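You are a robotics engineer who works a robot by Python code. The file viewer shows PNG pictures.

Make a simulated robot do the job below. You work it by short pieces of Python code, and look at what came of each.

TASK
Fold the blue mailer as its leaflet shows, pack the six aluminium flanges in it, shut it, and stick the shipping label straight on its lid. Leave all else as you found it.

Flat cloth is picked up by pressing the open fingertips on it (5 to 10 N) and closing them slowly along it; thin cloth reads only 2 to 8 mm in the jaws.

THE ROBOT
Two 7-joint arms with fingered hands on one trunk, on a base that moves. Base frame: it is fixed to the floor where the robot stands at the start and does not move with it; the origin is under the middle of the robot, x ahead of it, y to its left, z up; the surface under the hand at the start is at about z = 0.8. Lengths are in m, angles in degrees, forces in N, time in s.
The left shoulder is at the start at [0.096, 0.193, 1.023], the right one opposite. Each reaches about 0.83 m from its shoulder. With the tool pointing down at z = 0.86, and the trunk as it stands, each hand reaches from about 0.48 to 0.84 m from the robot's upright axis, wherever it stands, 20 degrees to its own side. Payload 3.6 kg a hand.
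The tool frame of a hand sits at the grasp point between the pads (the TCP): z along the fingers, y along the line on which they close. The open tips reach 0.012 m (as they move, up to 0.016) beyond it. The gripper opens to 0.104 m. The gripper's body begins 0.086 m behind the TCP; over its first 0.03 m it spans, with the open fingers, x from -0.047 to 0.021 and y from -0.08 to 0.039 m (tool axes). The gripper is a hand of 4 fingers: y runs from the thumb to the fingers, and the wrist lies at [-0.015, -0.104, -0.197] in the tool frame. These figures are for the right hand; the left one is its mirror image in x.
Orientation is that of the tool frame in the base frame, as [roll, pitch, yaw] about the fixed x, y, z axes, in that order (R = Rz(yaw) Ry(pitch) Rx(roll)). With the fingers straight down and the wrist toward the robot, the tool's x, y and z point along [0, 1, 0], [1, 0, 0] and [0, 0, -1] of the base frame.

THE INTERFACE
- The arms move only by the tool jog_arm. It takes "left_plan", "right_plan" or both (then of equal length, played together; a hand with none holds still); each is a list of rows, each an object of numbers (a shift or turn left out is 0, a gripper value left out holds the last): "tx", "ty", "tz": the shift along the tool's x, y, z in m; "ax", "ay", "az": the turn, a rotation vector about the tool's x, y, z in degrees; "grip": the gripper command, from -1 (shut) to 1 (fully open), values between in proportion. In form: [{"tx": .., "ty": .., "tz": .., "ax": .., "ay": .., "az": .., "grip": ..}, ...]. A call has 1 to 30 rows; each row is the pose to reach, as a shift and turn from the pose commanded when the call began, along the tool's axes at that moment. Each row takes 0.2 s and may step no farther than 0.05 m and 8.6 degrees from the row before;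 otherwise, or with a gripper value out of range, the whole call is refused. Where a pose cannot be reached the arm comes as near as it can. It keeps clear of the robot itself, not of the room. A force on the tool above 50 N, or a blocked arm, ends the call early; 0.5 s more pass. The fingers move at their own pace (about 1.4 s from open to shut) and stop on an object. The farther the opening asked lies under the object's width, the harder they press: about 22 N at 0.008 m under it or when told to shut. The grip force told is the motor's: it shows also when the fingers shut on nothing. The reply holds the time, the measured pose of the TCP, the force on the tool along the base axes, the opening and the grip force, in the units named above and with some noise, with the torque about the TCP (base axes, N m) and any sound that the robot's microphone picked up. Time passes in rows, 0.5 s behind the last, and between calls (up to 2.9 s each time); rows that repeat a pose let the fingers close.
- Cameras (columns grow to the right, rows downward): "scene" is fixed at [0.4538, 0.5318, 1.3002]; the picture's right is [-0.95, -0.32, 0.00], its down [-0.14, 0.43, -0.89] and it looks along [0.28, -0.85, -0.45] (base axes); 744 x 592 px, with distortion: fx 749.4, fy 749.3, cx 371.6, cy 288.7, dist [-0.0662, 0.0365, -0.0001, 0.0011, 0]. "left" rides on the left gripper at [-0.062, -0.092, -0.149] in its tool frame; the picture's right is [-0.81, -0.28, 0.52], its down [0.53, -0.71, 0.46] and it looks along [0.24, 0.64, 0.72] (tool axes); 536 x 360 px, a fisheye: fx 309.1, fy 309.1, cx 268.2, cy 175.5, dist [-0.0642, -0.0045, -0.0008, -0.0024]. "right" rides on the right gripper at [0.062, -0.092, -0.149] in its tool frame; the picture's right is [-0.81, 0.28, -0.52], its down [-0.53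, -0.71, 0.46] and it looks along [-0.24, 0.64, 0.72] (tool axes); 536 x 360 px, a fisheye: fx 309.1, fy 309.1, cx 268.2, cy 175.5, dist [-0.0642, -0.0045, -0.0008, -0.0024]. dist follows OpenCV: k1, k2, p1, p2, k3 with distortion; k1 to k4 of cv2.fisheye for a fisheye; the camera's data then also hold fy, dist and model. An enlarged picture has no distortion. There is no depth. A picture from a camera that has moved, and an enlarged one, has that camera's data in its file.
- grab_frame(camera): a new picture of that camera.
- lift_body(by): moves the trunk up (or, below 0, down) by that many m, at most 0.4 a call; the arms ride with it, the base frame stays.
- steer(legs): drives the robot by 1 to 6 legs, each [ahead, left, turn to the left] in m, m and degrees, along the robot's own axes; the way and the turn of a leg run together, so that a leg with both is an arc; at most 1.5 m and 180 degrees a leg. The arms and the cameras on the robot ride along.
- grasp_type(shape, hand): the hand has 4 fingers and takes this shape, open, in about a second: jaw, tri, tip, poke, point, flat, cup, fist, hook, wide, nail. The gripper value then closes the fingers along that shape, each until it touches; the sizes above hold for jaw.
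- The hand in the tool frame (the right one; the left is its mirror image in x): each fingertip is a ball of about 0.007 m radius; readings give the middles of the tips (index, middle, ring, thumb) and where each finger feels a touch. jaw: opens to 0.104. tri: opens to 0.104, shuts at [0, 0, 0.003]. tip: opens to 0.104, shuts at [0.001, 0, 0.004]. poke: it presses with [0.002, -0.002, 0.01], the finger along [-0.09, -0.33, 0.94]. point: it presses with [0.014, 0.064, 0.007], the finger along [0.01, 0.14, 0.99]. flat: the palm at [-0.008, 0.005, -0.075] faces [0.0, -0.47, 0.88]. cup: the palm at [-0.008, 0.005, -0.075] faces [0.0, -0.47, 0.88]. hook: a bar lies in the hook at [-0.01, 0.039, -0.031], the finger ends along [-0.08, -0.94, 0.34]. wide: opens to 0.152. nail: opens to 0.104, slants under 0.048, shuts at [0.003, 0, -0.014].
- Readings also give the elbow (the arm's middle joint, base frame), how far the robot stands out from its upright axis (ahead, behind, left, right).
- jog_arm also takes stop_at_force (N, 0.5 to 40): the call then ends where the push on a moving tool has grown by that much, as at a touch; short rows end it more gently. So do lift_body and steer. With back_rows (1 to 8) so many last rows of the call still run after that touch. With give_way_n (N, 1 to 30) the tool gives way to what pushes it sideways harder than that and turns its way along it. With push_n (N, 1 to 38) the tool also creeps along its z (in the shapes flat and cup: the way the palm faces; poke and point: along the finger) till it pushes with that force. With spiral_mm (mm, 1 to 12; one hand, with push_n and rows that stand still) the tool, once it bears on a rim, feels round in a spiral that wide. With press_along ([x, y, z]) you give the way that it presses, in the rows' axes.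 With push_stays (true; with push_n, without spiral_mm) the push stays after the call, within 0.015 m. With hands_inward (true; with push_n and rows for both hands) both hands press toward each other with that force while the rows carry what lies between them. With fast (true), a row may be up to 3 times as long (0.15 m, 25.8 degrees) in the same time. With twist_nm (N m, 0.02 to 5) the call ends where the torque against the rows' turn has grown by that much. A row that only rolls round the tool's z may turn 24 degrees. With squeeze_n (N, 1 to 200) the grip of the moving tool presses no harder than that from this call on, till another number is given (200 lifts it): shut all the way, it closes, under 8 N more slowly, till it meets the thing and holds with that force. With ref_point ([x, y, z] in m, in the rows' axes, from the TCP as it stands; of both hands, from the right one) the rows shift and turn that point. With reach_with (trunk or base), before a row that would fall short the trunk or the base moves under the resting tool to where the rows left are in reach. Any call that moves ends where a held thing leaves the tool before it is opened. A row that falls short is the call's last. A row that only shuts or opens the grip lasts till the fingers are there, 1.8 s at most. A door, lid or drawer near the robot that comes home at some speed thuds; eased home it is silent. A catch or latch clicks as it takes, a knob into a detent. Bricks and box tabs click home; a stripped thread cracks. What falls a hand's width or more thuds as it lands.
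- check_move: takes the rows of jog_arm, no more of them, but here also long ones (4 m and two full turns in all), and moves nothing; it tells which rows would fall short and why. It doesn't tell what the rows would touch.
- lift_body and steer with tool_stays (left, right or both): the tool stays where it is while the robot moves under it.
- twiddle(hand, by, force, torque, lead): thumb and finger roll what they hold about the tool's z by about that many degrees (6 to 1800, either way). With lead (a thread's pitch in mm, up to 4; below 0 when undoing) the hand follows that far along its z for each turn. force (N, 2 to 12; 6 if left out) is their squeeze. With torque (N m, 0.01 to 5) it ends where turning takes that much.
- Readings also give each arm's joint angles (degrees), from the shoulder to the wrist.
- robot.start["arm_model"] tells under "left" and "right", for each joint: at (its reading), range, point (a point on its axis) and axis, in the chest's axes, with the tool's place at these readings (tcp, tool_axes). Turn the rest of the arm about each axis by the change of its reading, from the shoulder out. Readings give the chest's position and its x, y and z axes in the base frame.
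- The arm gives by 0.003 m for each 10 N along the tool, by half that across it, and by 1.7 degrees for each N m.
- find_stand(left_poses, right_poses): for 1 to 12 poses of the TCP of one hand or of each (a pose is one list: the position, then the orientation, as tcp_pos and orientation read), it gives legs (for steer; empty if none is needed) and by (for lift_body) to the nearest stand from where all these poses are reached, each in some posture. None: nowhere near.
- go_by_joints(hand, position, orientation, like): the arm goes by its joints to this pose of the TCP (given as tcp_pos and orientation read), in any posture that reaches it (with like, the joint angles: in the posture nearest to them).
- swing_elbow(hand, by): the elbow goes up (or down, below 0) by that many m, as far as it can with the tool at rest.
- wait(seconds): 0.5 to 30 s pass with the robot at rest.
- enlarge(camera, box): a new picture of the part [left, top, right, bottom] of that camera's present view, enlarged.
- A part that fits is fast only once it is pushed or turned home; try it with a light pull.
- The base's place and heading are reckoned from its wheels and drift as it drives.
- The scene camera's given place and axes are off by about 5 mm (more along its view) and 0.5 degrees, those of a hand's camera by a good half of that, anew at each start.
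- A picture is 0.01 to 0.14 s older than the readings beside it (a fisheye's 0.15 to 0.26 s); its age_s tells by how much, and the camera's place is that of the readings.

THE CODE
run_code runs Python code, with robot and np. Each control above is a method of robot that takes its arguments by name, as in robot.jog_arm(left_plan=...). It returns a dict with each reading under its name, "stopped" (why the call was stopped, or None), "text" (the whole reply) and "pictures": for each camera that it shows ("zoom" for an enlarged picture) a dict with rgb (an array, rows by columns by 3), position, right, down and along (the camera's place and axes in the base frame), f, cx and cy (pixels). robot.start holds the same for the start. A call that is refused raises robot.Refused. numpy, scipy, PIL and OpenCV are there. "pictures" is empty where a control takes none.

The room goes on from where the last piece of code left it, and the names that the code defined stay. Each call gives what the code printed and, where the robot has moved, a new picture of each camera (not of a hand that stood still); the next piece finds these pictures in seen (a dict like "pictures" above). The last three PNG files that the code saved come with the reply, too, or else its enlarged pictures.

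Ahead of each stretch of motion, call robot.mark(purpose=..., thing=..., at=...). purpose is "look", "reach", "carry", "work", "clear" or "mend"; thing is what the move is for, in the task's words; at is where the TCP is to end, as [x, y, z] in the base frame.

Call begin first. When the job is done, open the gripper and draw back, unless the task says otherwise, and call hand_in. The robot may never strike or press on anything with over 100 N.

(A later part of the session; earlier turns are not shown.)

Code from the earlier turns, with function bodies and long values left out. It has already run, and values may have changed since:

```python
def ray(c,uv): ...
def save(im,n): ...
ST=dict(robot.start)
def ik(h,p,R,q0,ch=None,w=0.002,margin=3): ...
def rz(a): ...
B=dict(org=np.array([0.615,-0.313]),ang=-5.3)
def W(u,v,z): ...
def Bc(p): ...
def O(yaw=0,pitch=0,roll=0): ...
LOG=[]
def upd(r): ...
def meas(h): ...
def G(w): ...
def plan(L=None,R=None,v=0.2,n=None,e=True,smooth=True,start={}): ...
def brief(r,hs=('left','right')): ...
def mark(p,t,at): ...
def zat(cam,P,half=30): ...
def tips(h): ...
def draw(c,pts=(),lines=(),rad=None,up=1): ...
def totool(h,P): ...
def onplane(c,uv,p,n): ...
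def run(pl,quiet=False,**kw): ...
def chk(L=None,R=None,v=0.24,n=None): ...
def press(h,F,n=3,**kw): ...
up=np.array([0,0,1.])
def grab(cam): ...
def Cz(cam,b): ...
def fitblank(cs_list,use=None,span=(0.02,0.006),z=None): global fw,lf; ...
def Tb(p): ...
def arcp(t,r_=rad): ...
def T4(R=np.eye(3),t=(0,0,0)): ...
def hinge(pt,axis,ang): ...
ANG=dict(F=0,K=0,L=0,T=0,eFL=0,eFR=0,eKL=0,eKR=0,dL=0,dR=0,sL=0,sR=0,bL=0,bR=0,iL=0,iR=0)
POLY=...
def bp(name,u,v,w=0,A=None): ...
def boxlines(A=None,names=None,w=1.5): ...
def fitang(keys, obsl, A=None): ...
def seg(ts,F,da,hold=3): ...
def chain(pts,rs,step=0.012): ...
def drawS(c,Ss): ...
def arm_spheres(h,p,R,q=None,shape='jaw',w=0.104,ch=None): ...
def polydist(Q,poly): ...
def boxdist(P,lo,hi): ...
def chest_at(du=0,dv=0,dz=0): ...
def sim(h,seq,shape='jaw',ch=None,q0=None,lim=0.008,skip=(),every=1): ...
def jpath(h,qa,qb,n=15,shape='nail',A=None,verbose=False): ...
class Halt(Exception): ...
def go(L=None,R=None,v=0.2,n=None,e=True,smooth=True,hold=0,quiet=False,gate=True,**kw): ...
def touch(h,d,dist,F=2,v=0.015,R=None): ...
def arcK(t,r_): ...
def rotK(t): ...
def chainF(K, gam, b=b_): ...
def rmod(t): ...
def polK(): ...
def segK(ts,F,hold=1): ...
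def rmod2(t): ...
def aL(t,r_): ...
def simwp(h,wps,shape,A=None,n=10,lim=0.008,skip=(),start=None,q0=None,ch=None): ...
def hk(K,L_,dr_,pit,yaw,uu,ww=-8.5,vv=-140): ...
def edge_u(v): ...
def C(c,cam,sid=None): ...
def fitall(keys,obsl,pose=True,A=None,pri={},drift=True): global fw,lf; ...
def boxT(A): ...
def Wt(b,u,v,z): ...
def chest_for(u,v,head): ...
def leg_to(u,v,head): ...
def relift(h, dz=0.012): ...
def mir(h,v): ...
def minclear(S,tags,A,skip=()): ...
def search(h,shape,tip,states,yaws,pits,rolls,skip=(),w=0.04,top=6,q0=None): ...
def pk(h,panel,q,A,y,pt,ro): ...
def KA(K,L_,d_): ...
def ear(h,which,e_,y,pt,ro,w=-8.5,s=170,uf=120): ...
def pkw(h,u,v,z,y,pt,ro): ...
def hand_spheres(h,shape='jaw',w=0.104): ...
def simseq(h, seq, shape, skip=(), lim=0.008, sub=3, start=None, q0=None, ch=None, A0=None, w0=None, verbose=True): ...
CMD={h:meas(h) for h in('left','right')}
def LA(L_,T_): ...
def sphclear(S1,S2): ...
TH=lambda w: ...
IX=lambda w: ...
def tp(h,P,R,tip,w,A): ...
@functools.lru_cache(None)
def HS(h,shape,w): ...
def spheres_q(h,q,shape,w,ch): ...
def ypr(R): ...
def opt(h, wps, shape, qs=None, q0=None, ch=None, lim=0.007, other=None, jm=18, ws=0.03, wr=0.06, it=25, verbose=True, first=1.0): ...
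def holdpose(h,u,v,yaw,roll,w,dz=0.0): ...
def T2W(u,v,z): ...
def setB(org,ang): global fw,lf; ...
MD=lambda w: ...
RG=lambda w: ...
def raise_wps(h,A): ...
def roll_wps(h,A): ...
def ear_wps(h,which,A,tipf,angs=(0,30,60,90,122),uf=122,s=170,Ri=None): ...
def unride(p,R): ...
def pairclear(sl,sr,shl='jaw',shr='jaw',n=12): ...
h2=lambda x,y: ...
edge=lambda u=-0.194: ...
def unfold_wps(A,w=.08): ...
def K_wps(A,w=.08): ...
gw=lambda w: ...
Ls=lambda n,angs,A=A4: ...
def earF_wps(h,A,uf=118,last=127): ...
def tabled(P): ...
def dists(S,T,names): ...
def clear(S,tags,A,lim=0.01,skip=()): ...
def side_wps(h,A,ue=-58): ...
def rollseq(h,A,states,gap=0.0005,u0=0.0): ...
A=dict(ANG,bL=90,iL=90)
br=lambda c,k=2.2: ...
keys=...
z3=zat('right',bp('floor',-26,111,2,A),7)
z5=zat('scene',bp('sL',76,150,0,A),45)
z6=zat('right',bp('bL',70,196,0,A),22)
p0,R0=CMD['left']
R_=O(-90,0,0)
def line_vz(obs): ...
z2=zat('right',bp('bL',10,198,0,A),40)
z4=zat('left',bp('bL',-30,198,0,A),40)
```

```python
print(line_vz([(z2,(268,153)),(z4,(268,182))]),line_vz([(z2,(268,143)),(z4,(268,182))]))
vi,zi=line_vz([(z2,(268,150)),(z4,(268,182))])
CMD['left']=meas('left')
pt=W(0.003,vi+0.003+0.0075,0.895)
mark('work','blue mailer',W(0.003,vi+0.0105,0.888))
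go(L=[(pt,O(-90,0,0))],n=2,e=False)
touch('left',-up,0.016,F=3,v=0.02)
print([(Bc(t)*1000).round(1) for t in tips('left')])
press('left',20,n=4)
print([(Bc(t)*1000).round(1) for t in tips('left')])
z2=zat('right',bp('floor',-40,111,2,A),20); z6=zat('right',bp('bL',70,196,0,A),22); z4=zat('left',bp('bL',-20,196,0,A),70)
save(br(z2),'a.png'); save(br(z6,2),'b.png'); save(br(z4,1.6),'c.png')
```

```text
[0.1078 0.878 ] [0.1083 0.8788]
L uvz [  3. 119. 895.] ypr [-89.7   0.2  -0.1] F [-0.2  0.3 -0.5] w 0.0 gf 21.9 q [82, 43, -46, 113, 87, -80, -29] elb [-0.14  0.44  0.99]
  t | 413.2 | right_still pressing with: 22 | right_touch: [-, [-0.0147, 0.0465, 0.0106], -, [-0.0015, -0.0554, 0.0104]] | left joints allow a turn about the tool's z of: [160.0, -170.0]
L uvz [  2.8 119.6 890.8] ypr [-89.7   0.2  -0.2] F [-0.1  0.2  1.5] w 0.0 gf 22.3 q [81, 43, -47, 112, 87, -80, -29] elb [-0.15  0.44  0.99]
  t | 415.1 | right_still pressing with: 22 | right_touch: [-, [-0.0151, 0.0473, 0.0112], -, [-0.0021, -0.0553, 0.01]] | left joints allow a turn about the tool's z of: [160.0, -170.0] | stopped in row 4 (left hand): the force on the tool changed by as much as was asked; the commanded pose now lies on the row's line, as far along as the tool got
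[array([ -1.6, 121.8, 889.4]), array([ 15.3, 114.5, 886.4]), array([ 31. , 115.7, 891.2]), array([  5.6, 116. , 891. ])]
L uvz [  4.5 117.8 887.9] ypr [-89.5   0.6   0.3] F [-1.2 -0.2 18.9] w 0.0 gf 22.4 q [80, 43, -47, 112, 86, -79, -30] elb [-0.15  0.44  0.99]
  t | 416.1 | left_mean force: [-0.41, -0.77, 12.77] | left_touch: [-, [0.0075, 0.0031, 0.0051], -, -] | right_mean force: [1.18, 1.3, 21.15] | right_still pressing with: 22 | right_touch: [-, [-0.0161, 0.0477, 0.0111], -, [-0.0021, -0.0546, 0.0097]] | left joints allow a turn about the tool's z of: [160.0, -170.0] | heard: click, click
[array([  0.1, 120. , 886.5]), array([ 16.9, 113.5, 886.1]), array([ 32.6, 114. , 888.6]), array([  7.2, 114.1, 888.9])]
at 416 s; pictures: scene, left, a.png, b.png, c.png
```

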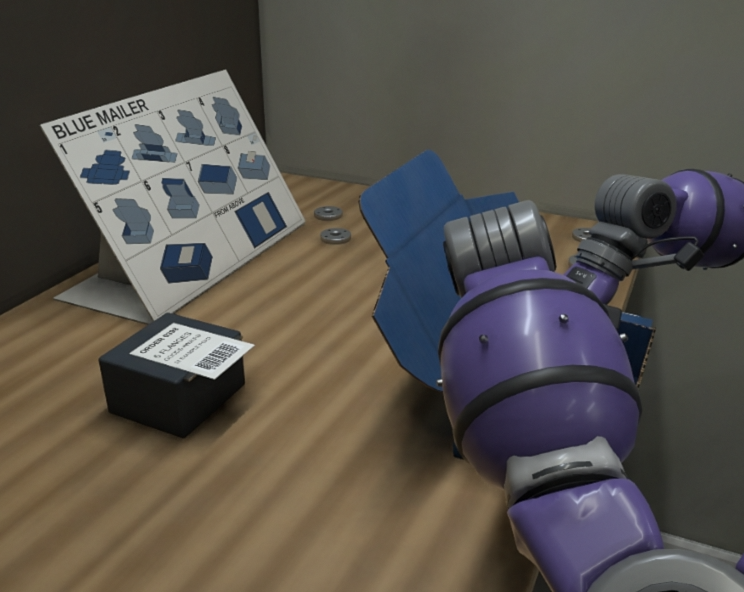

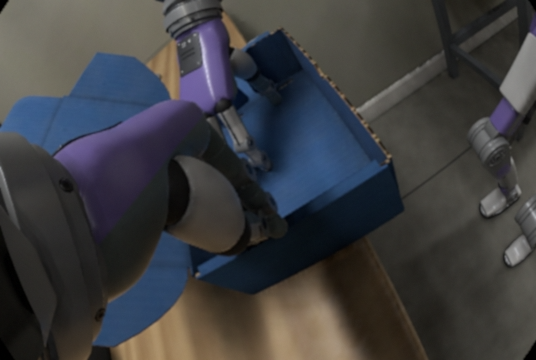

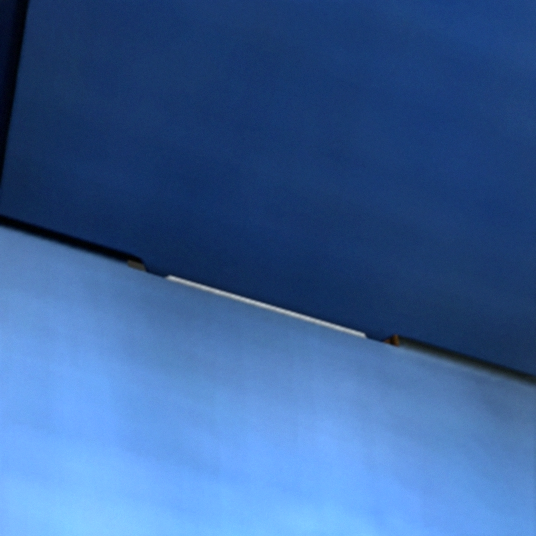

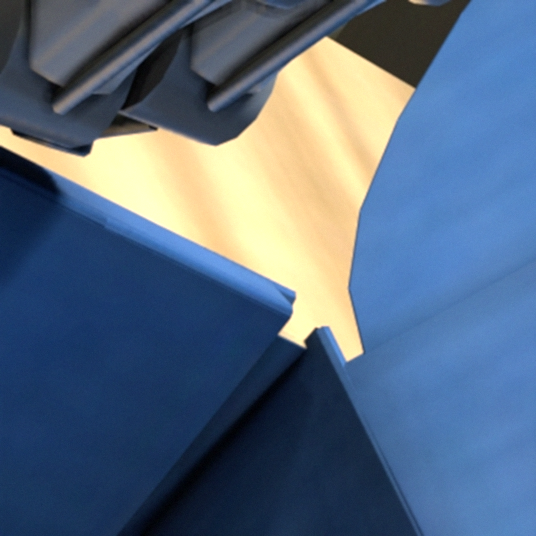

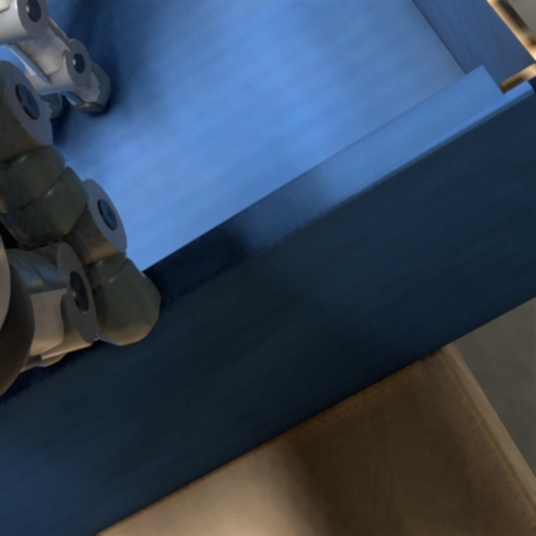

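```python
ANG.update(bL=88,iL=92,sL=90,F=86,K=86,L=-30.5)
print('flap min u',min(Bc(bp('dR',a,b,1.5))[0] for a,b in POLY['dR']*1000) if False else [round(Bc(bp('dR',a*1000,b*1000,1.5))[0],3) for a,b in np.array(POLY['dR'])/ (1000 if np.abs(POLY['dR']).max()>5 else 1)])
pH,RH=holdpose('left',-0.002,0.042,-60,-3,0.08)
qH=ik('left',pH,RH,np.array(ST['left_joint angles']))[0]; SH,tH=spheres_q('left',qH,'jaw',0.08,None)[2:]; print(qH.round(0),clear(SH,tH,ANG,0.02,skip=('floor','table')))
relift('left'); relift('right')
sl=[(CMD['left'][0]+up*0.018,CMD['left'][1],0.01,ANG),(W(0.0,0.06,0.915),O(-68,1,-2),0.07,ANG),(pH+up*0.065,RH,0.08,ANG),(pH+up*0.014,RH,0.08,ANG)]
w0=[dict(P=W(-0.015,-0.085,0.915),w=.07,wp=0.3,Ri=O(63,8,2)),dict(P=W(-0.06,-0.22,0.895),w=.04,wp=0.1,Ri=O(70,35,0))]
ss,Q=opt('right',w0+side_wps('right',ANG,ue=-56),'jaw',it=14,other=SH,jm=12,lim=0.008)
sr=[(CMD['right'][0]+up*0.05,CMD['right'][1],0.088,ANG)]+ss[:5]
simseq('left',sl,'jaw',lim=0.006,w0=0.); q,wr_,_=simseq('right',sr,'jaw',lim=0.008,skip=('floor',)); print(pairclear(sl,sr))
q,wr_,_=simseq('right',ss[5:],'jaw',lim=0.008,start=ss[4][:2],q0=q,w0=.056)
```

```text
flap min u [np.float64(0.081), np.float64(0.076), np.float64(0.074), np.float64(0.078), np.float64(0.086), np.float64(0.116), np.float64(0.16)]
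[ 67.  31. -49. 117.  50. -73.   6.] {'ring/K': 17, 'thumb/eFL': 19, 'thumb/bL': 14, 'thumb/iL': 14}
0 [-15. -85. 915.] [68. 19.  6.] [56, 44, -15, 114, 94, -77, -33] err 0.0 pen 0.0
1 [ -59. -220.  895.] [71. 34.  8.] [36, 48, 10, 96, 119, -89, -65] err 0.0 pen 0.0
2 [-116. -305.  808.] [69. 51.  4.] [26, 47, 13, 67, 134, -102, -99] err 0.0 pen 0.0
3 [-104. -298.  757.] [66. 60.  1.] [32, 44, 1, 50, 142, -103, -115] err 0.0 pen 0.0
4 [ -86. -265.  745.] [71. 65. -7.] [35, 41, -7, 48, 148, -101, -122] err 0.1 pen 0.2
5 [ -86. -266.  798.] [74. 63. -2.] [33, 49, -9, 60, 152, -98, -113] err 0.0 pen 0.0
6 [ -65. -248.  849.] [80. 57. -1.] [39, 54, -12, 70, 150, -94, -103] err 0.0 pen 0.0
7 [ -29. -207.  888.] [86. 51. -1.] [51, 54, -19, 76, 144, -90, -93] err 0.0 pen 0.0
8 [ -11. -164.  909.] [90. 46. -0.] [60, 51, -24, 81, 138, -87, -85] err 0.0 pen 0.0
9 [ -11. -134.  908.] [90. 45.  0.] [60, 50, -25, 86, 136, -83, -83] err 0.0 pen 0.0
10 [ -11. -108.  893.] [90. 38.  0.] [61, 50, -29, 92, 128, -78, -78] err 0.0 pen 0.0
11 [-11. -96. 873.] [90. 25. -0.] [66, 51, -35, 97, 117, -75, -70] err 0.0 pen 0.0
cost 8.0
left ikerr 0.0000 [73, 35, -55, 118, 53, -70, 11] {'index/bL': (6, 0.3), 'middle/bL': (5, 0.3), 'index/iL': (6, 0.3), 'middle/iL': (5, 0.3)}
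right ikerr 0.0000 [35, 35, 8, 48, 134, -106, -117] {'middle/iR': (1, 6.0), 'ring/iR': (2, 6.0)}
[42, 32, 37, 48, 69, 112, 158, 200, 243, 270, 269, 235]
right ikerr 0.0000 [59, 41, -20, 97, 107, -85, -66] {'middle/iR': (-3, 3.0), 'ring/iR': (-1, 0.7), 'index/iR': (-4, 2.0), 'thumb/sR': (4, 7.0), 'thumb/eFR': (8, 7.0)}
at 416 s; pictures: none, as the robot has not moved
```

```python
gw=lambda w:G(max(w,0.003))
mark('reach','blue mailer',sr[-2][0])
go(L=[(x[0],x[1],gw(x[2])) for x in sl],R=[(x[0],x[1],gw(x[2])) for x in sr[:-2]],v=0.2)
touch('left',-up,0.03,F=3,v=0.025)
press('left',22,n=3,push_stays=True)
z3=Cz('scene',[330,110,680,560]); cr=grab('right'); cl=grab('left')
save(draw(z3,list(tips('right')),boxlines(ANG),rad=.007),'b.png'); save(np.vstack([draw(cr,[],boxlines(ANG)+edge(-.192),up=2),draw(cl,list(tips('right')),boxlines(ANG),up=2,rad=.007)]),'c.png')
```

```text
L uvz [ -4.5  44.  820.1] ypr [-60.1   0.6  -3.2] F [ 0.4  0.6 -0.2] w 0.0812 gf 0.0 q [73, 35, -55, 118, 53, -71, 10] elb [-0.15  0.4   0.94]
R uvz [-118.2 -306.5  796.8] ypr [68.7 52.   4.6] F [-0.2 -0.2 -0.3] w 0.0298 gf 0.2 q [26, 50, 7, 64, 139, -101, -103] elb [-0.39 -0.37  0.93]
  t | 419.7 | left joints allow a turn about the tool's z of: [190.0, -70.0] | right joints allow a turn about the tool's z of: [100.0, -70.0]
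L uvz [ -2.6  43.6 814.9] ypr [-60.2   0.7  -3. ] F [-0.2  0.6  1.1] w 0.0813 gf 0.1 q [72, 35, -55, 117, 52, -70, 10] elb [-0.15  0.4   0.94]
  t | 420.9 | left_touch: [-, [0.0164, 0.0468, 0.012], -, -] | left joints allow a turn about the tool's z of: [190.0, -70.0] | stopped in row 3 (left hand): the force on the tool changed by as much as was asked; the commanded pose now lies on the row's line, as far along as the tool got
L uvz [ -1.7  42.  813.7] ypr [-60.    1.   -2.6] F [ 0.5 -0.  19.7] w 0.079 gf 0.0 q [72, 34, -56, 117, 52, -70, 10] elb [-0.16  0.4   0.93]
  t | 421.9 | left_mean force: [0.83, 0.72, 14.77] | left_still pressing with: 22 | left_touch: [-, [0.0149, 0.0459, 0.0109], -, [0.0017, -0.0551, 0.0097]] | right_mean force: [-0.07, -0.2, 0.03] | left joints allow a turn about the tool's z of: [190.0, -70.0]
at 422 s; pictures: scene, right, left, b.png, c.png
```

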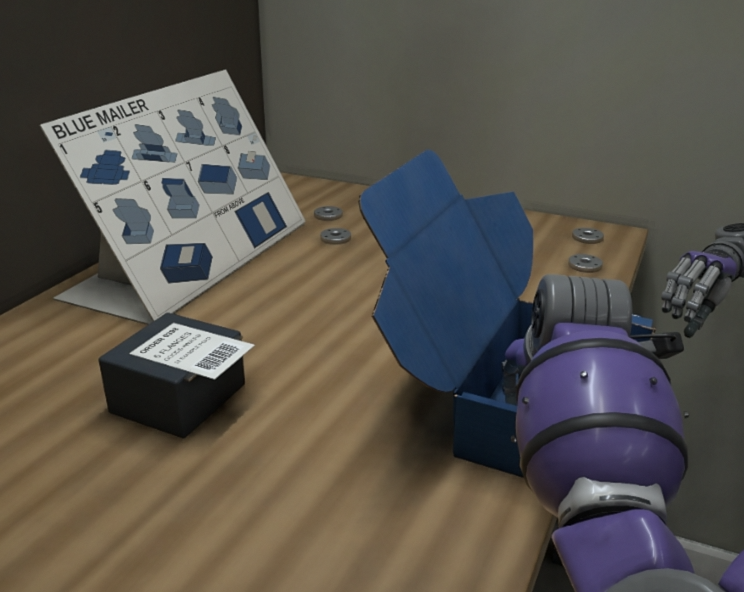

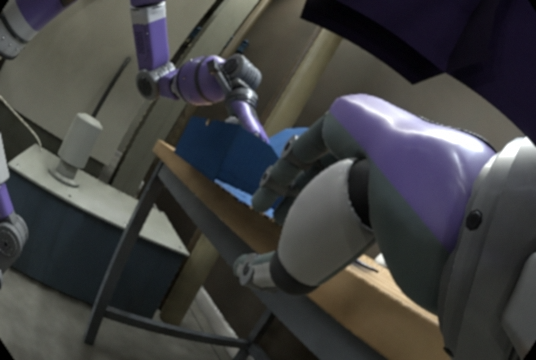

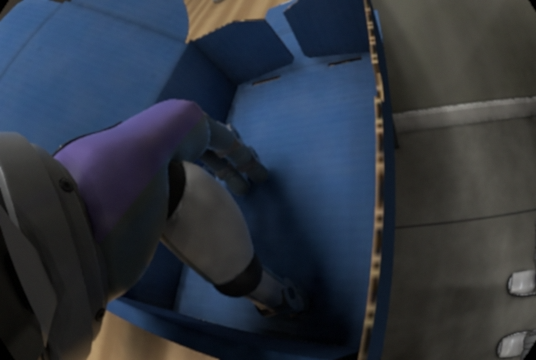

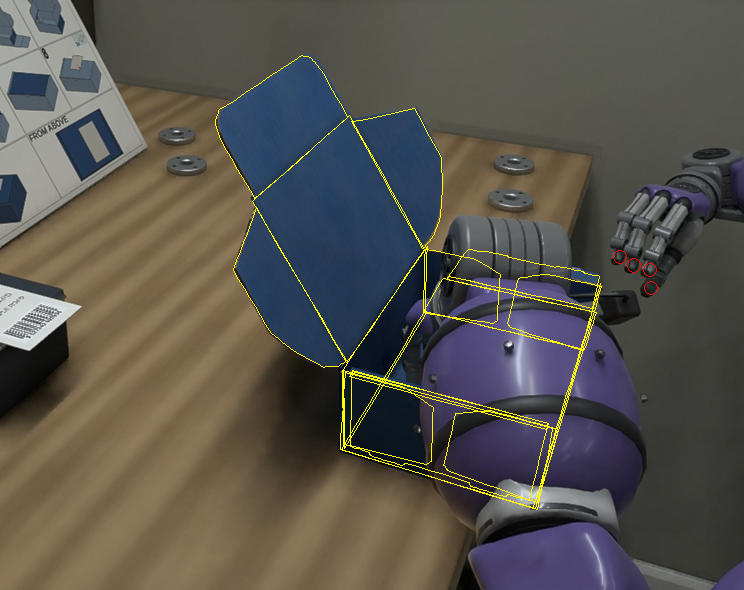

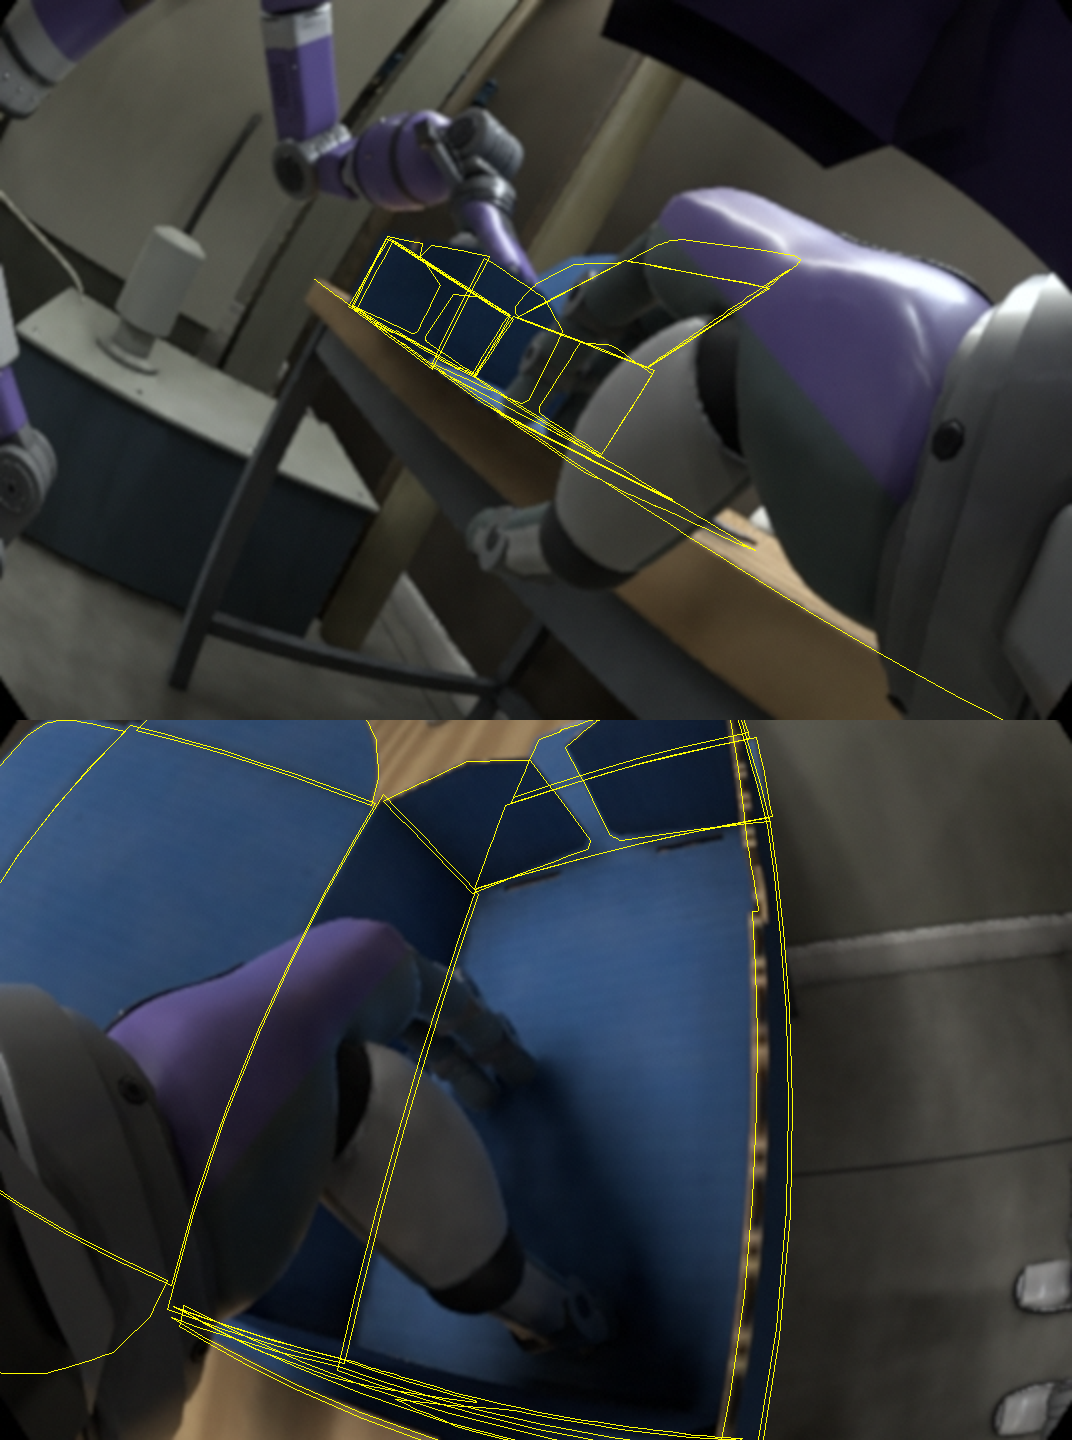

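```python
CMD['right']=meas('right')
mark('reach','blue mailer',ss[4][0])
go(R=[(x[0],x[1],gw(x[2])) for x in ss[3:5]],v=0.15)
mark('work','blue mailer',ss[9][0])
go(R=[(x[0],x[1],gw(x[2])) for x in ss[5:10]],v=0.13)
A=ss[9][3]
z1=Cz('scene',[400,170,680,460]); cr=grab('right'); cl=grab('left')
save(draw(z1,list(tips('right')),boxlines(A),rad=.007),'b.png'); save(np.vstack([draw(cr,[],boxlines(A),up=2),draw(cl,list(tips('right')),boxlines(A),up=2,rad=.007)]),'c.png')
```

```text
R uvz [ -86.6 -263.7  744.2] ypr [71.5 64.6 -7.2] F [ 1.2 -0.6 -0.3] w 0.0552 gf 0.1 q [34, 36, 6, 48, 137, -104, -118] elb [-0.36 -0.32  0.88]
  t | 424.0 | left_still pressing with: 22 | left_touch: [-, [0.0152, 0.047, 0.0118], -, [0.0016, -0.0532, 0.0105]] | right joints allow a turn about the tool's z of: [130.0, -50.0]
R uvz [ -10.4 -135.1  906.8] ypr [89.7 44.5  0.1] F [ 0.6 -2.2  1. ] w 0.0701 gf 0.1 q [55, 42, -12, 86, 126, -90, -76] elb [-0.28 -0.34  0.93]
  t | 426.7 | left_still pressing with: 22 | left_touch: [-, [0.0152, 0.0482, 0.0107], -, [0.0038, -0.0537, 0.0103]] | right_touch: [[0.0102, 0.0444, 0.0114], [-0.007, 0.0431, 0.0118], -, -] | right joints allow a turn about the tool's z of: [230.0, -110.0]
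at 427 s; pictures: scene, right, left, b.png, c.png
```

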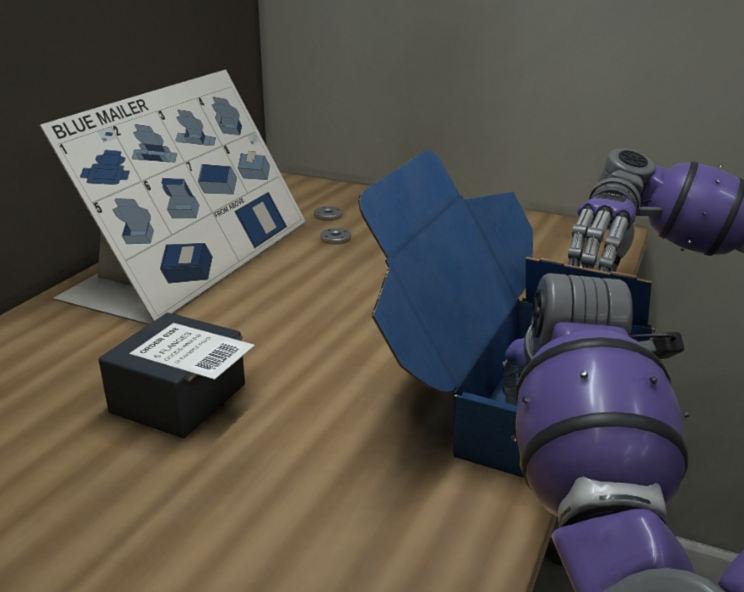

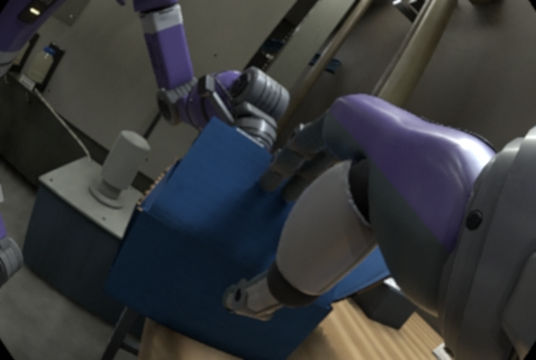

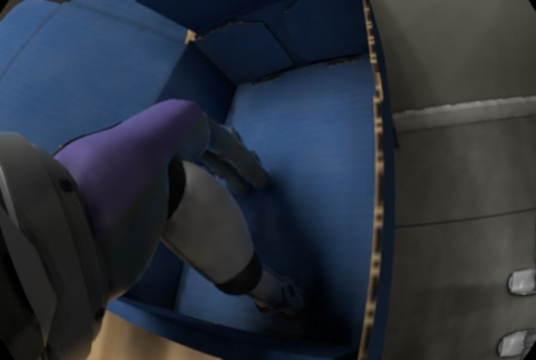

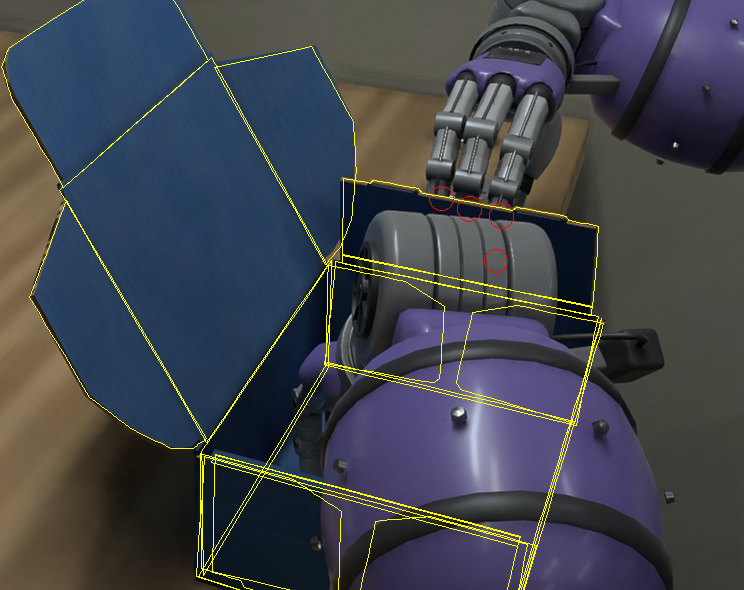

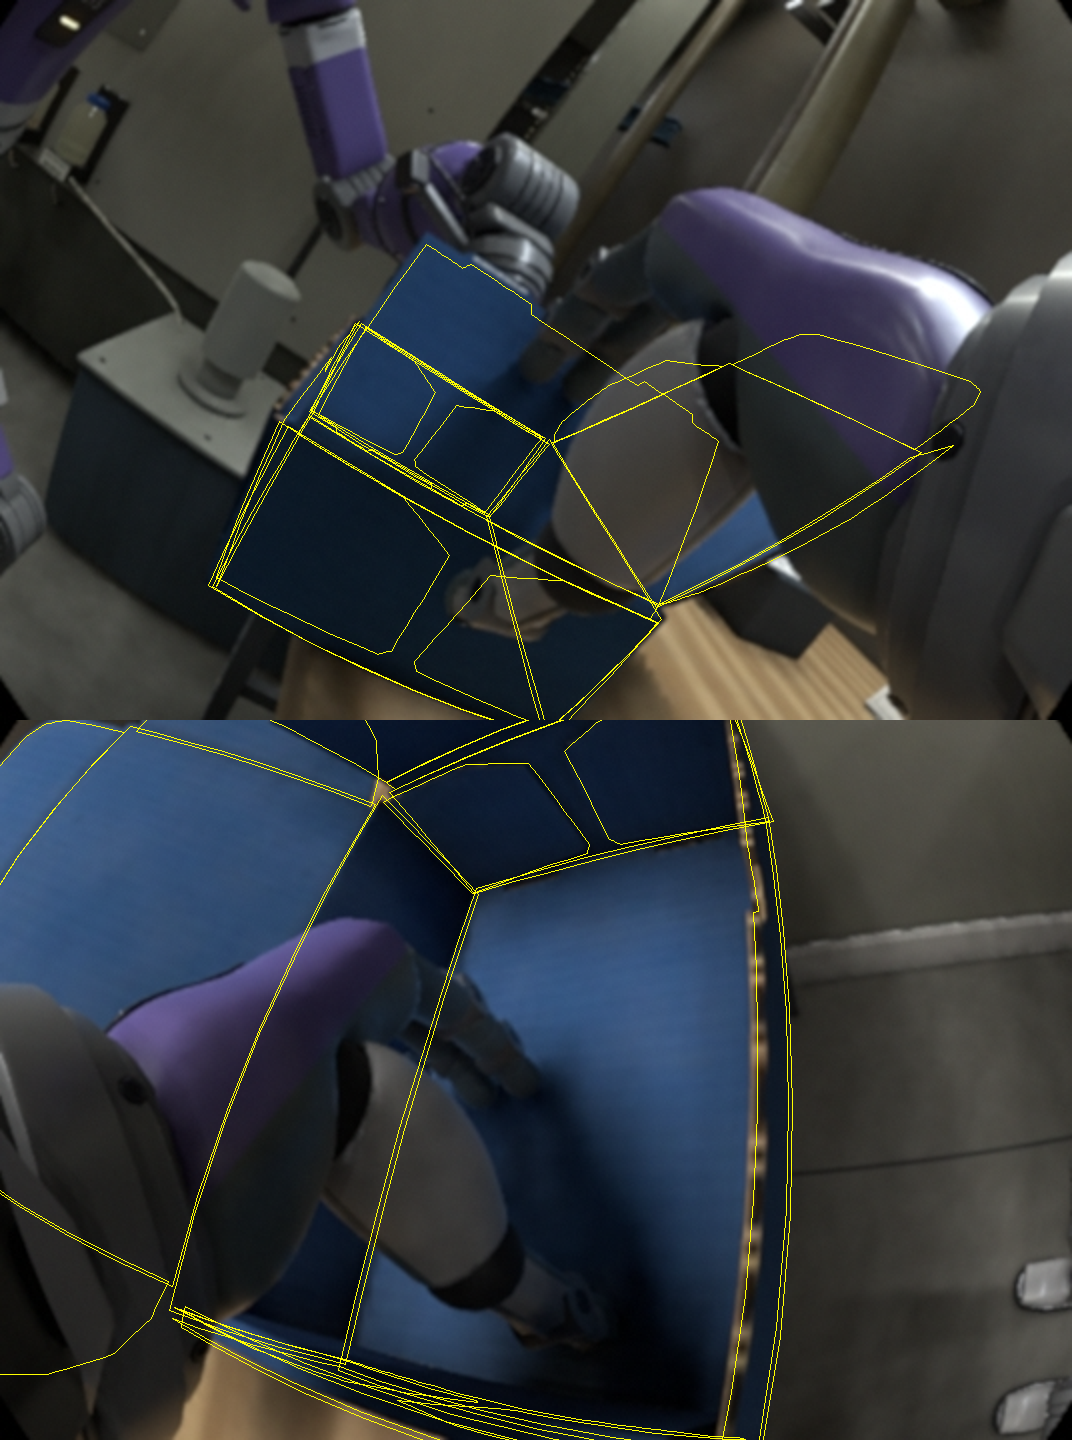

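```python
ANG.update(eKR=90,eFR=90,sR=90,bR=14,iR=12)
s1=[ss[10]]+rollseq('right',ANG,((62,28,55,24),(82,32,55,13),(90,45,56,4),(90,62,58,0),(90,74,60,0)),gap=0.0)
q,wl,_=simseq('right',s1,'jaw',lim=0.005); print([round(1000*sphclear(arm_spheres('right',x[0],x[1],ik('right',x[0],x[1],q)[0],'jaw',x[2])[0],SH)) for x in s1],(Bc(s1[-1][0])*1000).round(1),s1[-1][2])
assert not any(k.split('/')[1] in('floor','K','F','L','dR') and v[0]<3 for k,v in wl.items())
mark('work','blue mailer',W(-0.011,-0.115,0.821))
go(R=[(x[0],x[1],gw(x[2])) for x in s1],v=0.1)
go(R=[(W(-0.011,-0.115,0.821),O(90,0,0),-1.0)],n=3,e=False,hold=3)
A=dict(ANG,bR=80,iR=100); print([(Bc(t)*1000).round(1) for t in tips('right')])
z2=zat('left',bp('floor',-40,-111,2,A),22); cl=grab('left')
save(br(z2),'a.png'); save(draw(cl,list(tips('right')),boxlines(A,['iR']),up=2,rad=.007),'c.png')
```

```text
right ikerr 0.0000 [67, 44, -35, 104, 87, -86, -54] {'index/iR': (-1, 0.3), 'middle/iR': (-3, 0.7), 'ring/iR': (0, 6.0), 'thumb/sR': (-1, 3.3), 'thumb/eFR': (2, 4.3), 'thumb/bR': (1, 4.3)}
[73, 49, 40, 43, 44, 50] [ -11.  -107.1  824.2] 0.024708965764495598
R uvz [ -10.9 -106.9  825.2] ypr [90.   0.2  0. ] F [-0.2 -0.3  2. ] w 0.0342 gf 10.8 q [68, 44, -36, 104, 88, -85, -54] elb [-0.25 -0.34  0.96]
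  t | 430.2 | left_still pressing with: 22 | left_touch: [-, [0.0149, 0.0478, 0.0111], -, [0.0036, -0.0539, 0.0103]] | right_touch: [[0.0057, 0.0158, 0.0046], -, -, [0.0004, -0.0133, 0.0016]] | right joints allow a turn about the tool's z of: [120.0, -150.0]
R uvz [ -11.6 -116.1  823.8] ypr [90.   0.3 -0.1] F [0.1 0.4 6.2] w 0.0216 gf 22.0 q [67, 45, -36, 103, 88, -85, -56] elb [-0.25 -0.34  0.95]
  t | 432.1 | left_mean force: [-0.02, 0.81, 21.11] | left_still pressing with: 22 | left_touch: [-, [0.0157, 0.0484, 0.011], -, [0.0026, -0.0542, 0.01]] | right_mean force: [0.97, 3.41, 5.63] | right_touch: [[0.0077, 0.0108, 0.0028], [-0.0108, 0.0116, 0.0027], [-0.0278, 0.0099, 0.0004], [0.0001, -0.0072, 0.0008]] | right joints allow a turn about the tool's z of: [120.0, -140.0]
[array([ -18. , -102.3,  820.6]), array([ -0.2, -99.9, 822.9]), array([ 15.2, -99.1, 825.1]), array([ -11. , -128. ,  822.5])]
at 433 s; pictures: scene, right, a.png, c.png
```

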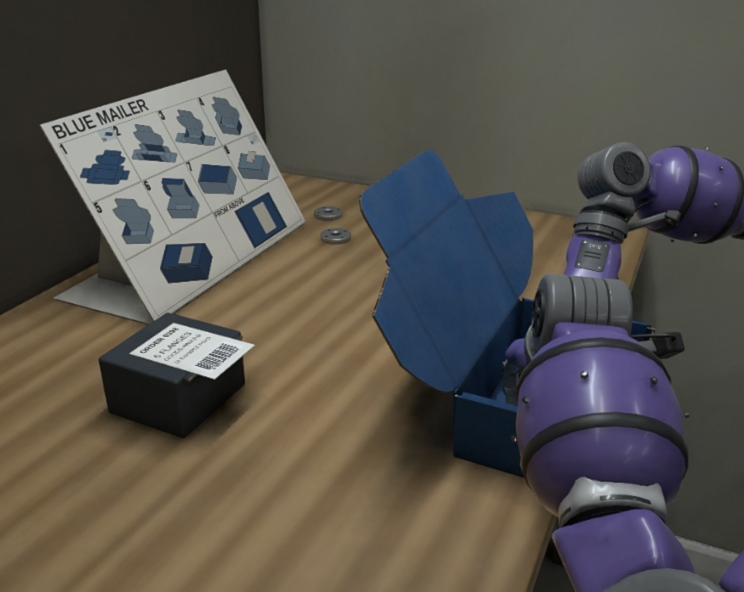

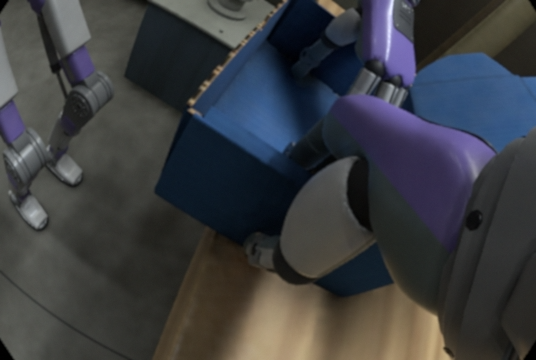

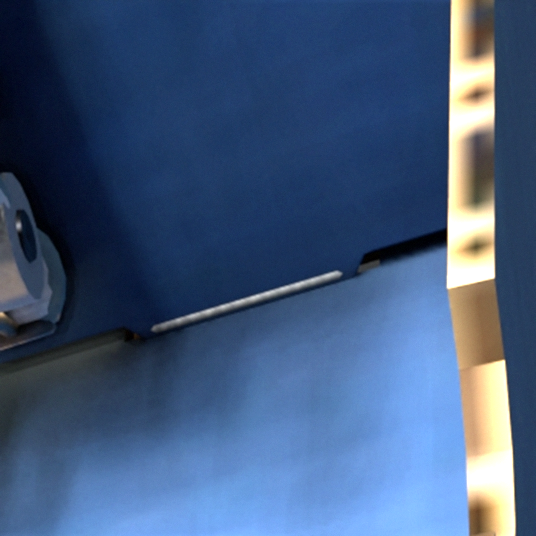

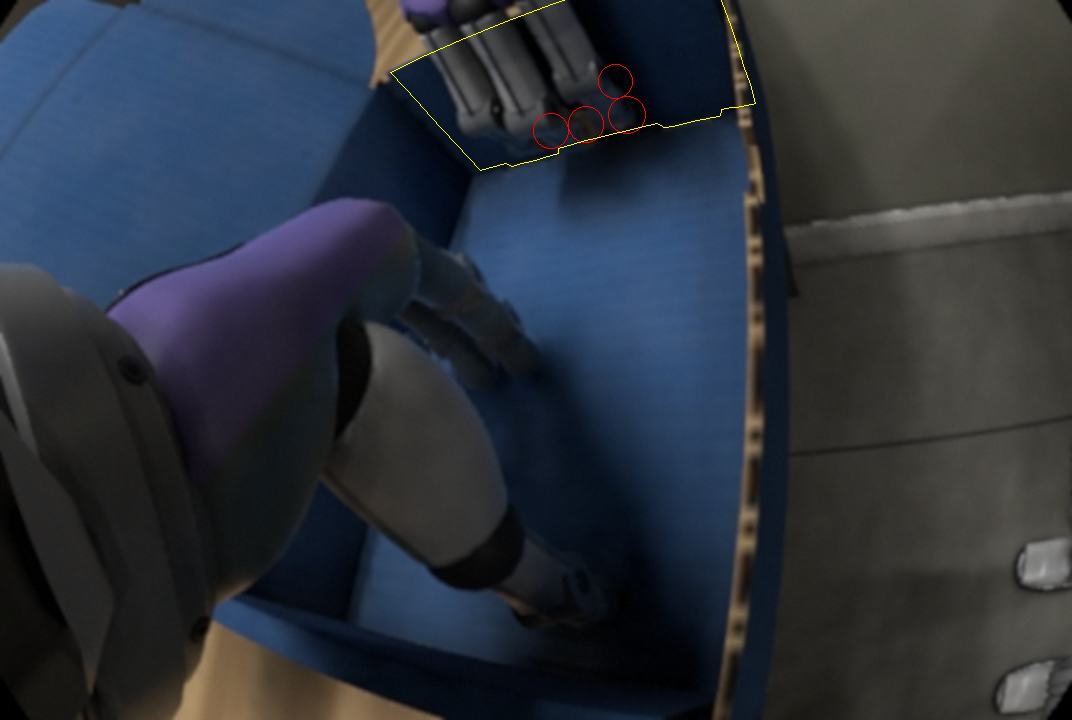

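```python
r=upd(robot.wait(seconds=0.5)); brief(r,['right']); print([(Bc(t)*1000).round(1) for t in tips('right')])
assert ST['right_grip_width']<0.0095
vc=Bc(meas('right')[0])[1]
relift('right'); p0,R0=CMD['right']; R_=O(90,0,0)
mark('reach','blue mailer',W(0,-0.12,0.895))
go(R=[(p0+up*0.004,R0,G(0.034))],n=3,e=False)
go(R=[(W(-0.008,vc,0.872),R_,G(0.034)),(W(0.0,vc-0.003,0.902),R_,G(0.022)),(W(0.003,vc-0.005,0.899),R_,G(0.004))],v=0.13,hold=1)
print([(Bc(t)*1000).round(1) for t in tips('right')])
z2=zat('left',bp('bR',10,-198,0,A),40); z4=zat('right',bp('bR',-30,-198,0,A),40); z5=zat('left',bp('floor',-40,-111,2,A),22)
save(br(z2,2),'a.png'); save(br(z4,2),'b.png'); save(br(z5),'c.png')
```

```text
R uvz [ -12.1 -118.4  823.1] ypr [89.9 -0.   0. ] F [-1.3 -4.1  4.3] w 0.0134 gf 21.6 q [67, 45, -36, 103, 88, -85, -56] elb [-0.25 -0.34  0.96]
  t | 433.2 | left_mean force: [0.05, 1.18, 21.17] | left_still pressing with: 22 | left_touch: [-, [0.015, 0.0481, 0.0106], -, [0.0015, -0.0546, 0.0098]] | right_mean force: [-1.56, -4.23, 4.76] | right_touch: [[0.0058, 0.0053, 0.002], [-0.0106, 0.0063, 0.0023], -, [-0.0003, -0.0035, 0.0012]]
[array([ -16.6, -108.5,  821.1]), array([  -1. , -107.6,  820.8]), array([  14.5, -104.4,  824.1]), array([ -12.1, -127. ,  822. ])]
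Traceback (most recent call last):
  File "code161", line 3, in <module>
    assert ST['right_grip_width']<0.0095
           ^^^^^^^^^^^^^^^^^^^^^^^^^^^^^
AssertionError
at 433 s; pictures: scene
```

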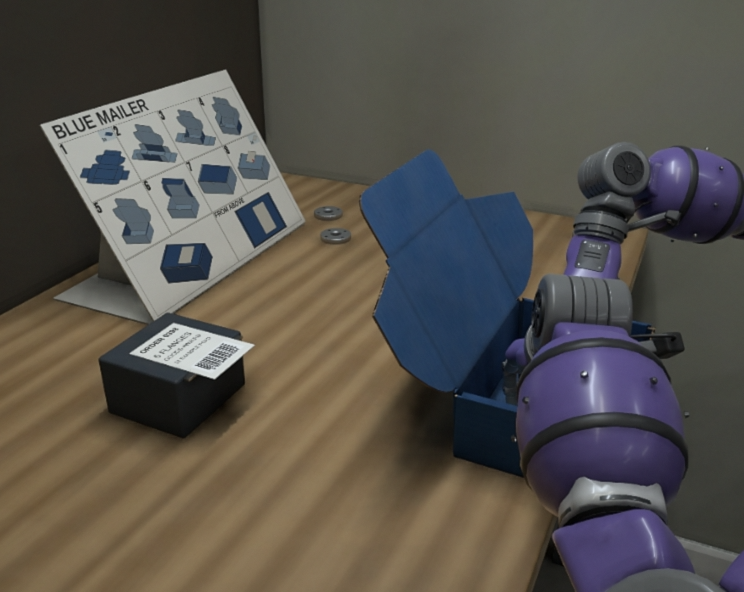

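```python
vc=-0.1175
relift('right'); p0,R0=CMD['right']; R_=O(90,0,0)
mark('reach','blue mailer',W(0,-0.12,0.895))
go(R=[(W(-0.011,vc,0.826),R0,G(0.036))],n=3,e=False)
go(R=[(W(-0.008,vc,0.872),R_,G(0.036)),(W(0.0,vc-0.002,0.902),R_,G(0.022)),(W(0.003,vc-0.004,0.899),R_,G(0.004))],v=0.13,hold=1)
print([(Bc(t)*1000).round(1) for t in tips('right')])
z2=zat('left',bp('bR',10,-198,0,A),40); z4=zat('right',bp('bR',-30,-198,0,A),40); z5=zat('left',bp('floor',-40,-111,2,A),22)
save(br(z2,2),'a.png'); save(br(z4,2),'b.png'); save(br(z5),'c.png')
```

```text
R uvz [ -11.4 -116.   824.7] ypr [89.9  0.2  0.1] F [0.4 0.4 0.8] w 0.0225 gf 0.1 q [67, 45, -36, 103, 88, -85, -56] elb [-0.24 -0.35  0.96]
  t | 434.3 | left_still pressing with: 22 | left_touch: [-, [0.0151, 0.0474, 0.0106], -, [0.0022, -0.0538, 0.0095]] | right joints allow a turn about the tool's z of: [120.0, -140.0]
R uvz [   5.3 -117.9  898.6] ypr [89.9  0.2  0.1] F [ 0.1 -0.2 -0.2] w 0.0067 gf 3.9 q [77, 44, -34, 102, 93, -93, -50] elb [-0.22 -0.34  0.98]
  t | 436.2 | left_still pressing with: 22 | left_touch: [-, [0.0153, 0.048, 0.011], -, [0.002, -0.0545, 0.0102]] | right joints allow a turn about the tool's z of: [190.0, -140.0]
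[array([  -1.1, -108.9,  894.3]), array([  16.2, -108.6,  894.6]), array([  32.5, -107.4,  897.4]), array([   4.4, -130.8,  895.9])]
at 436 s; pictures: scene, right, a.png, b.png, c.png
```

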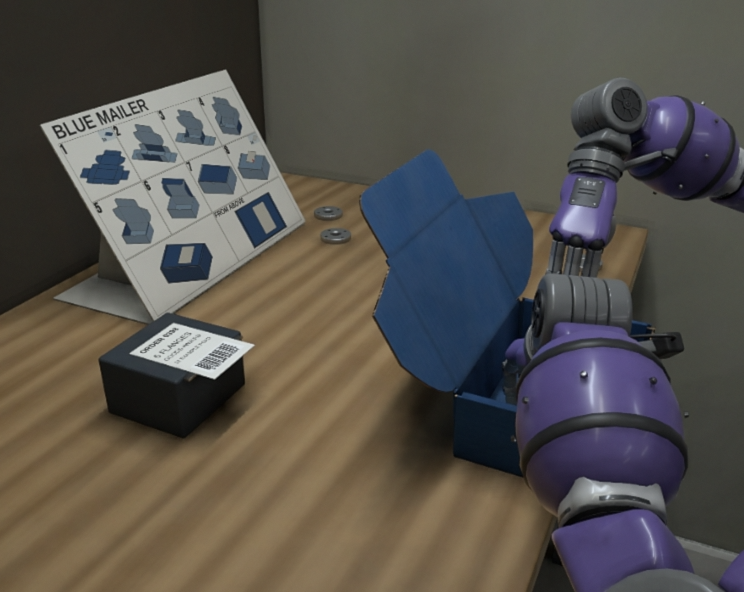

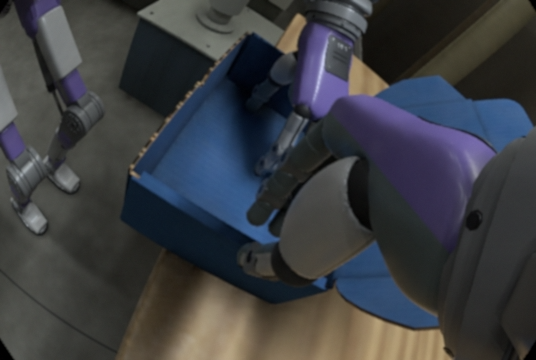

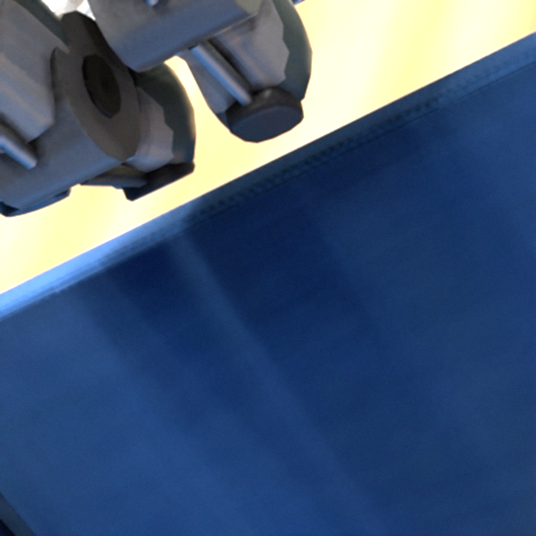

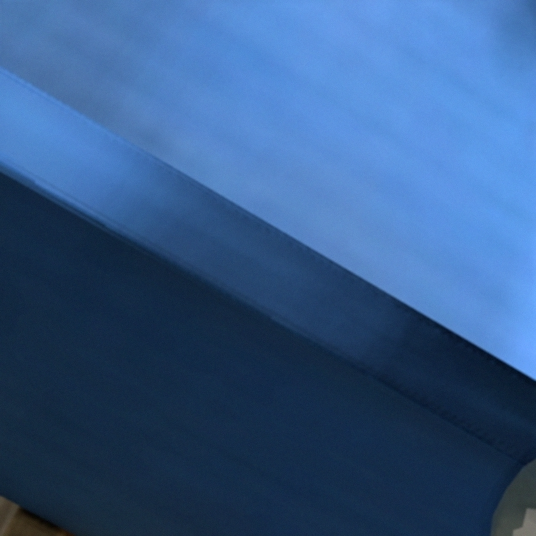

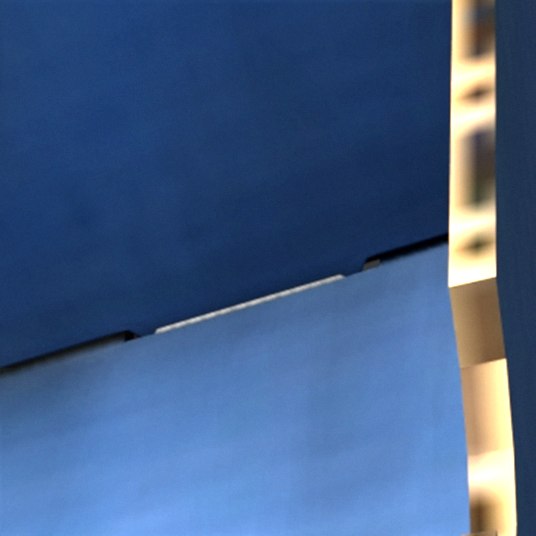

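```python
vi,zi=line_vz([(z2,(268,172)),(z4,(268,223))]); print(vi,zi)
CMD['right']=meas('right')
pt=W(0.003,vi-0.003-0.0085,0.895)
mark('work','blue mailer',pt-up*0.007)
go(R=[(pt,O(90,0,0))],n=1,e=False)
touch('right',-up,0.016,F=3,v=0.02)
press('right',20,n=4)
print([(Bc(t)*1000).round(1) for t in tips('right')])
z5=zat('left',bp('floor',-40,-111,2,A),22); z6=zat('left',bp('floor',40,-111,2,A),22)
save(np.hstack([br(z5),br(z6)]),'c.png')
```

```text
-0.11187112301857977 0.8770580934350216
R uvz [   1.3 -124.1  894.6] ypr [90.  -0.3 -0.3] F [-0.4  0.1 -1. ] w 0.0038 gf 0.1 q [76, 45, -33, 103, 93, -93, -51] elb [-0.22 -0.35  0.98]
  t | 436.9 | left_still pressing with: 22 | left_touch: [-, [0.016, 0.0468, 0.0111], -, [0.003, -0.0535, 0.0108]] | right joints allow a turn about the tool's z of: [190.0, -140.0]
R uvz [   1.  -123.8  890. ] ypr [90.  -0.3 -0.3] F [-0.1  0.6  1.4] w 0.003 gf 0.1 q [75, 45, -33, 103, 93, -92, -51] elb [-0.23 -0.35  0.98]
  t | 438.1 | left_still pressing with: 22 | left_touch: [-, [0.0151, 0.0481, 0.011], -, [0.0031, -0.0544, 0.0097]] | right_touch: [[0.0077, 0.0099, 0.0112], [-0.0057, 0.0074, 0.0122], -, -] | right joints allow a turn about the tool's z of: [190.0, -140.0] | heard: click, click | stopped in row 4 (right hand): the force on the tool changed by as much as was asked; the commanded pose now lies on the row's line, as far along as the tool got
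R uvz [   2.  -121.4  888.6] ypr [89.9  0.4 -0.8] F [ 1.2  2.2 20.5] w 0.0027 gf 0.0 q [75, 45, -33, 103, 93, -92, -52] elb [-0.22 -0.35  0.98]
  t | 439.4 | left_mean force: [0.24, 0.42, 20.86] | left_still pressing with: 22 | left_touch: [-, [0.0155, 0.0486, 0.012], -, [0.0021, -0.0542, 0.0099]] | right_mean force: [1.57, 2.75, 14.61] | right_touch: [[0.0074, 0.0078, 0.0105], [-0.0071, 0.0032, 0.0104], -, -] | right joints allow a turn about the tool's z of: [190.0, -140.0]
[array([  -3.7, -112.9,  886.2]), array([  12.4, -113.9,  885.7]), array([  29.3, -110.8,  887.9]), array([   3.1, -130.8,  885.9])]
at 439 s; pictures: scene, right, c.png
```

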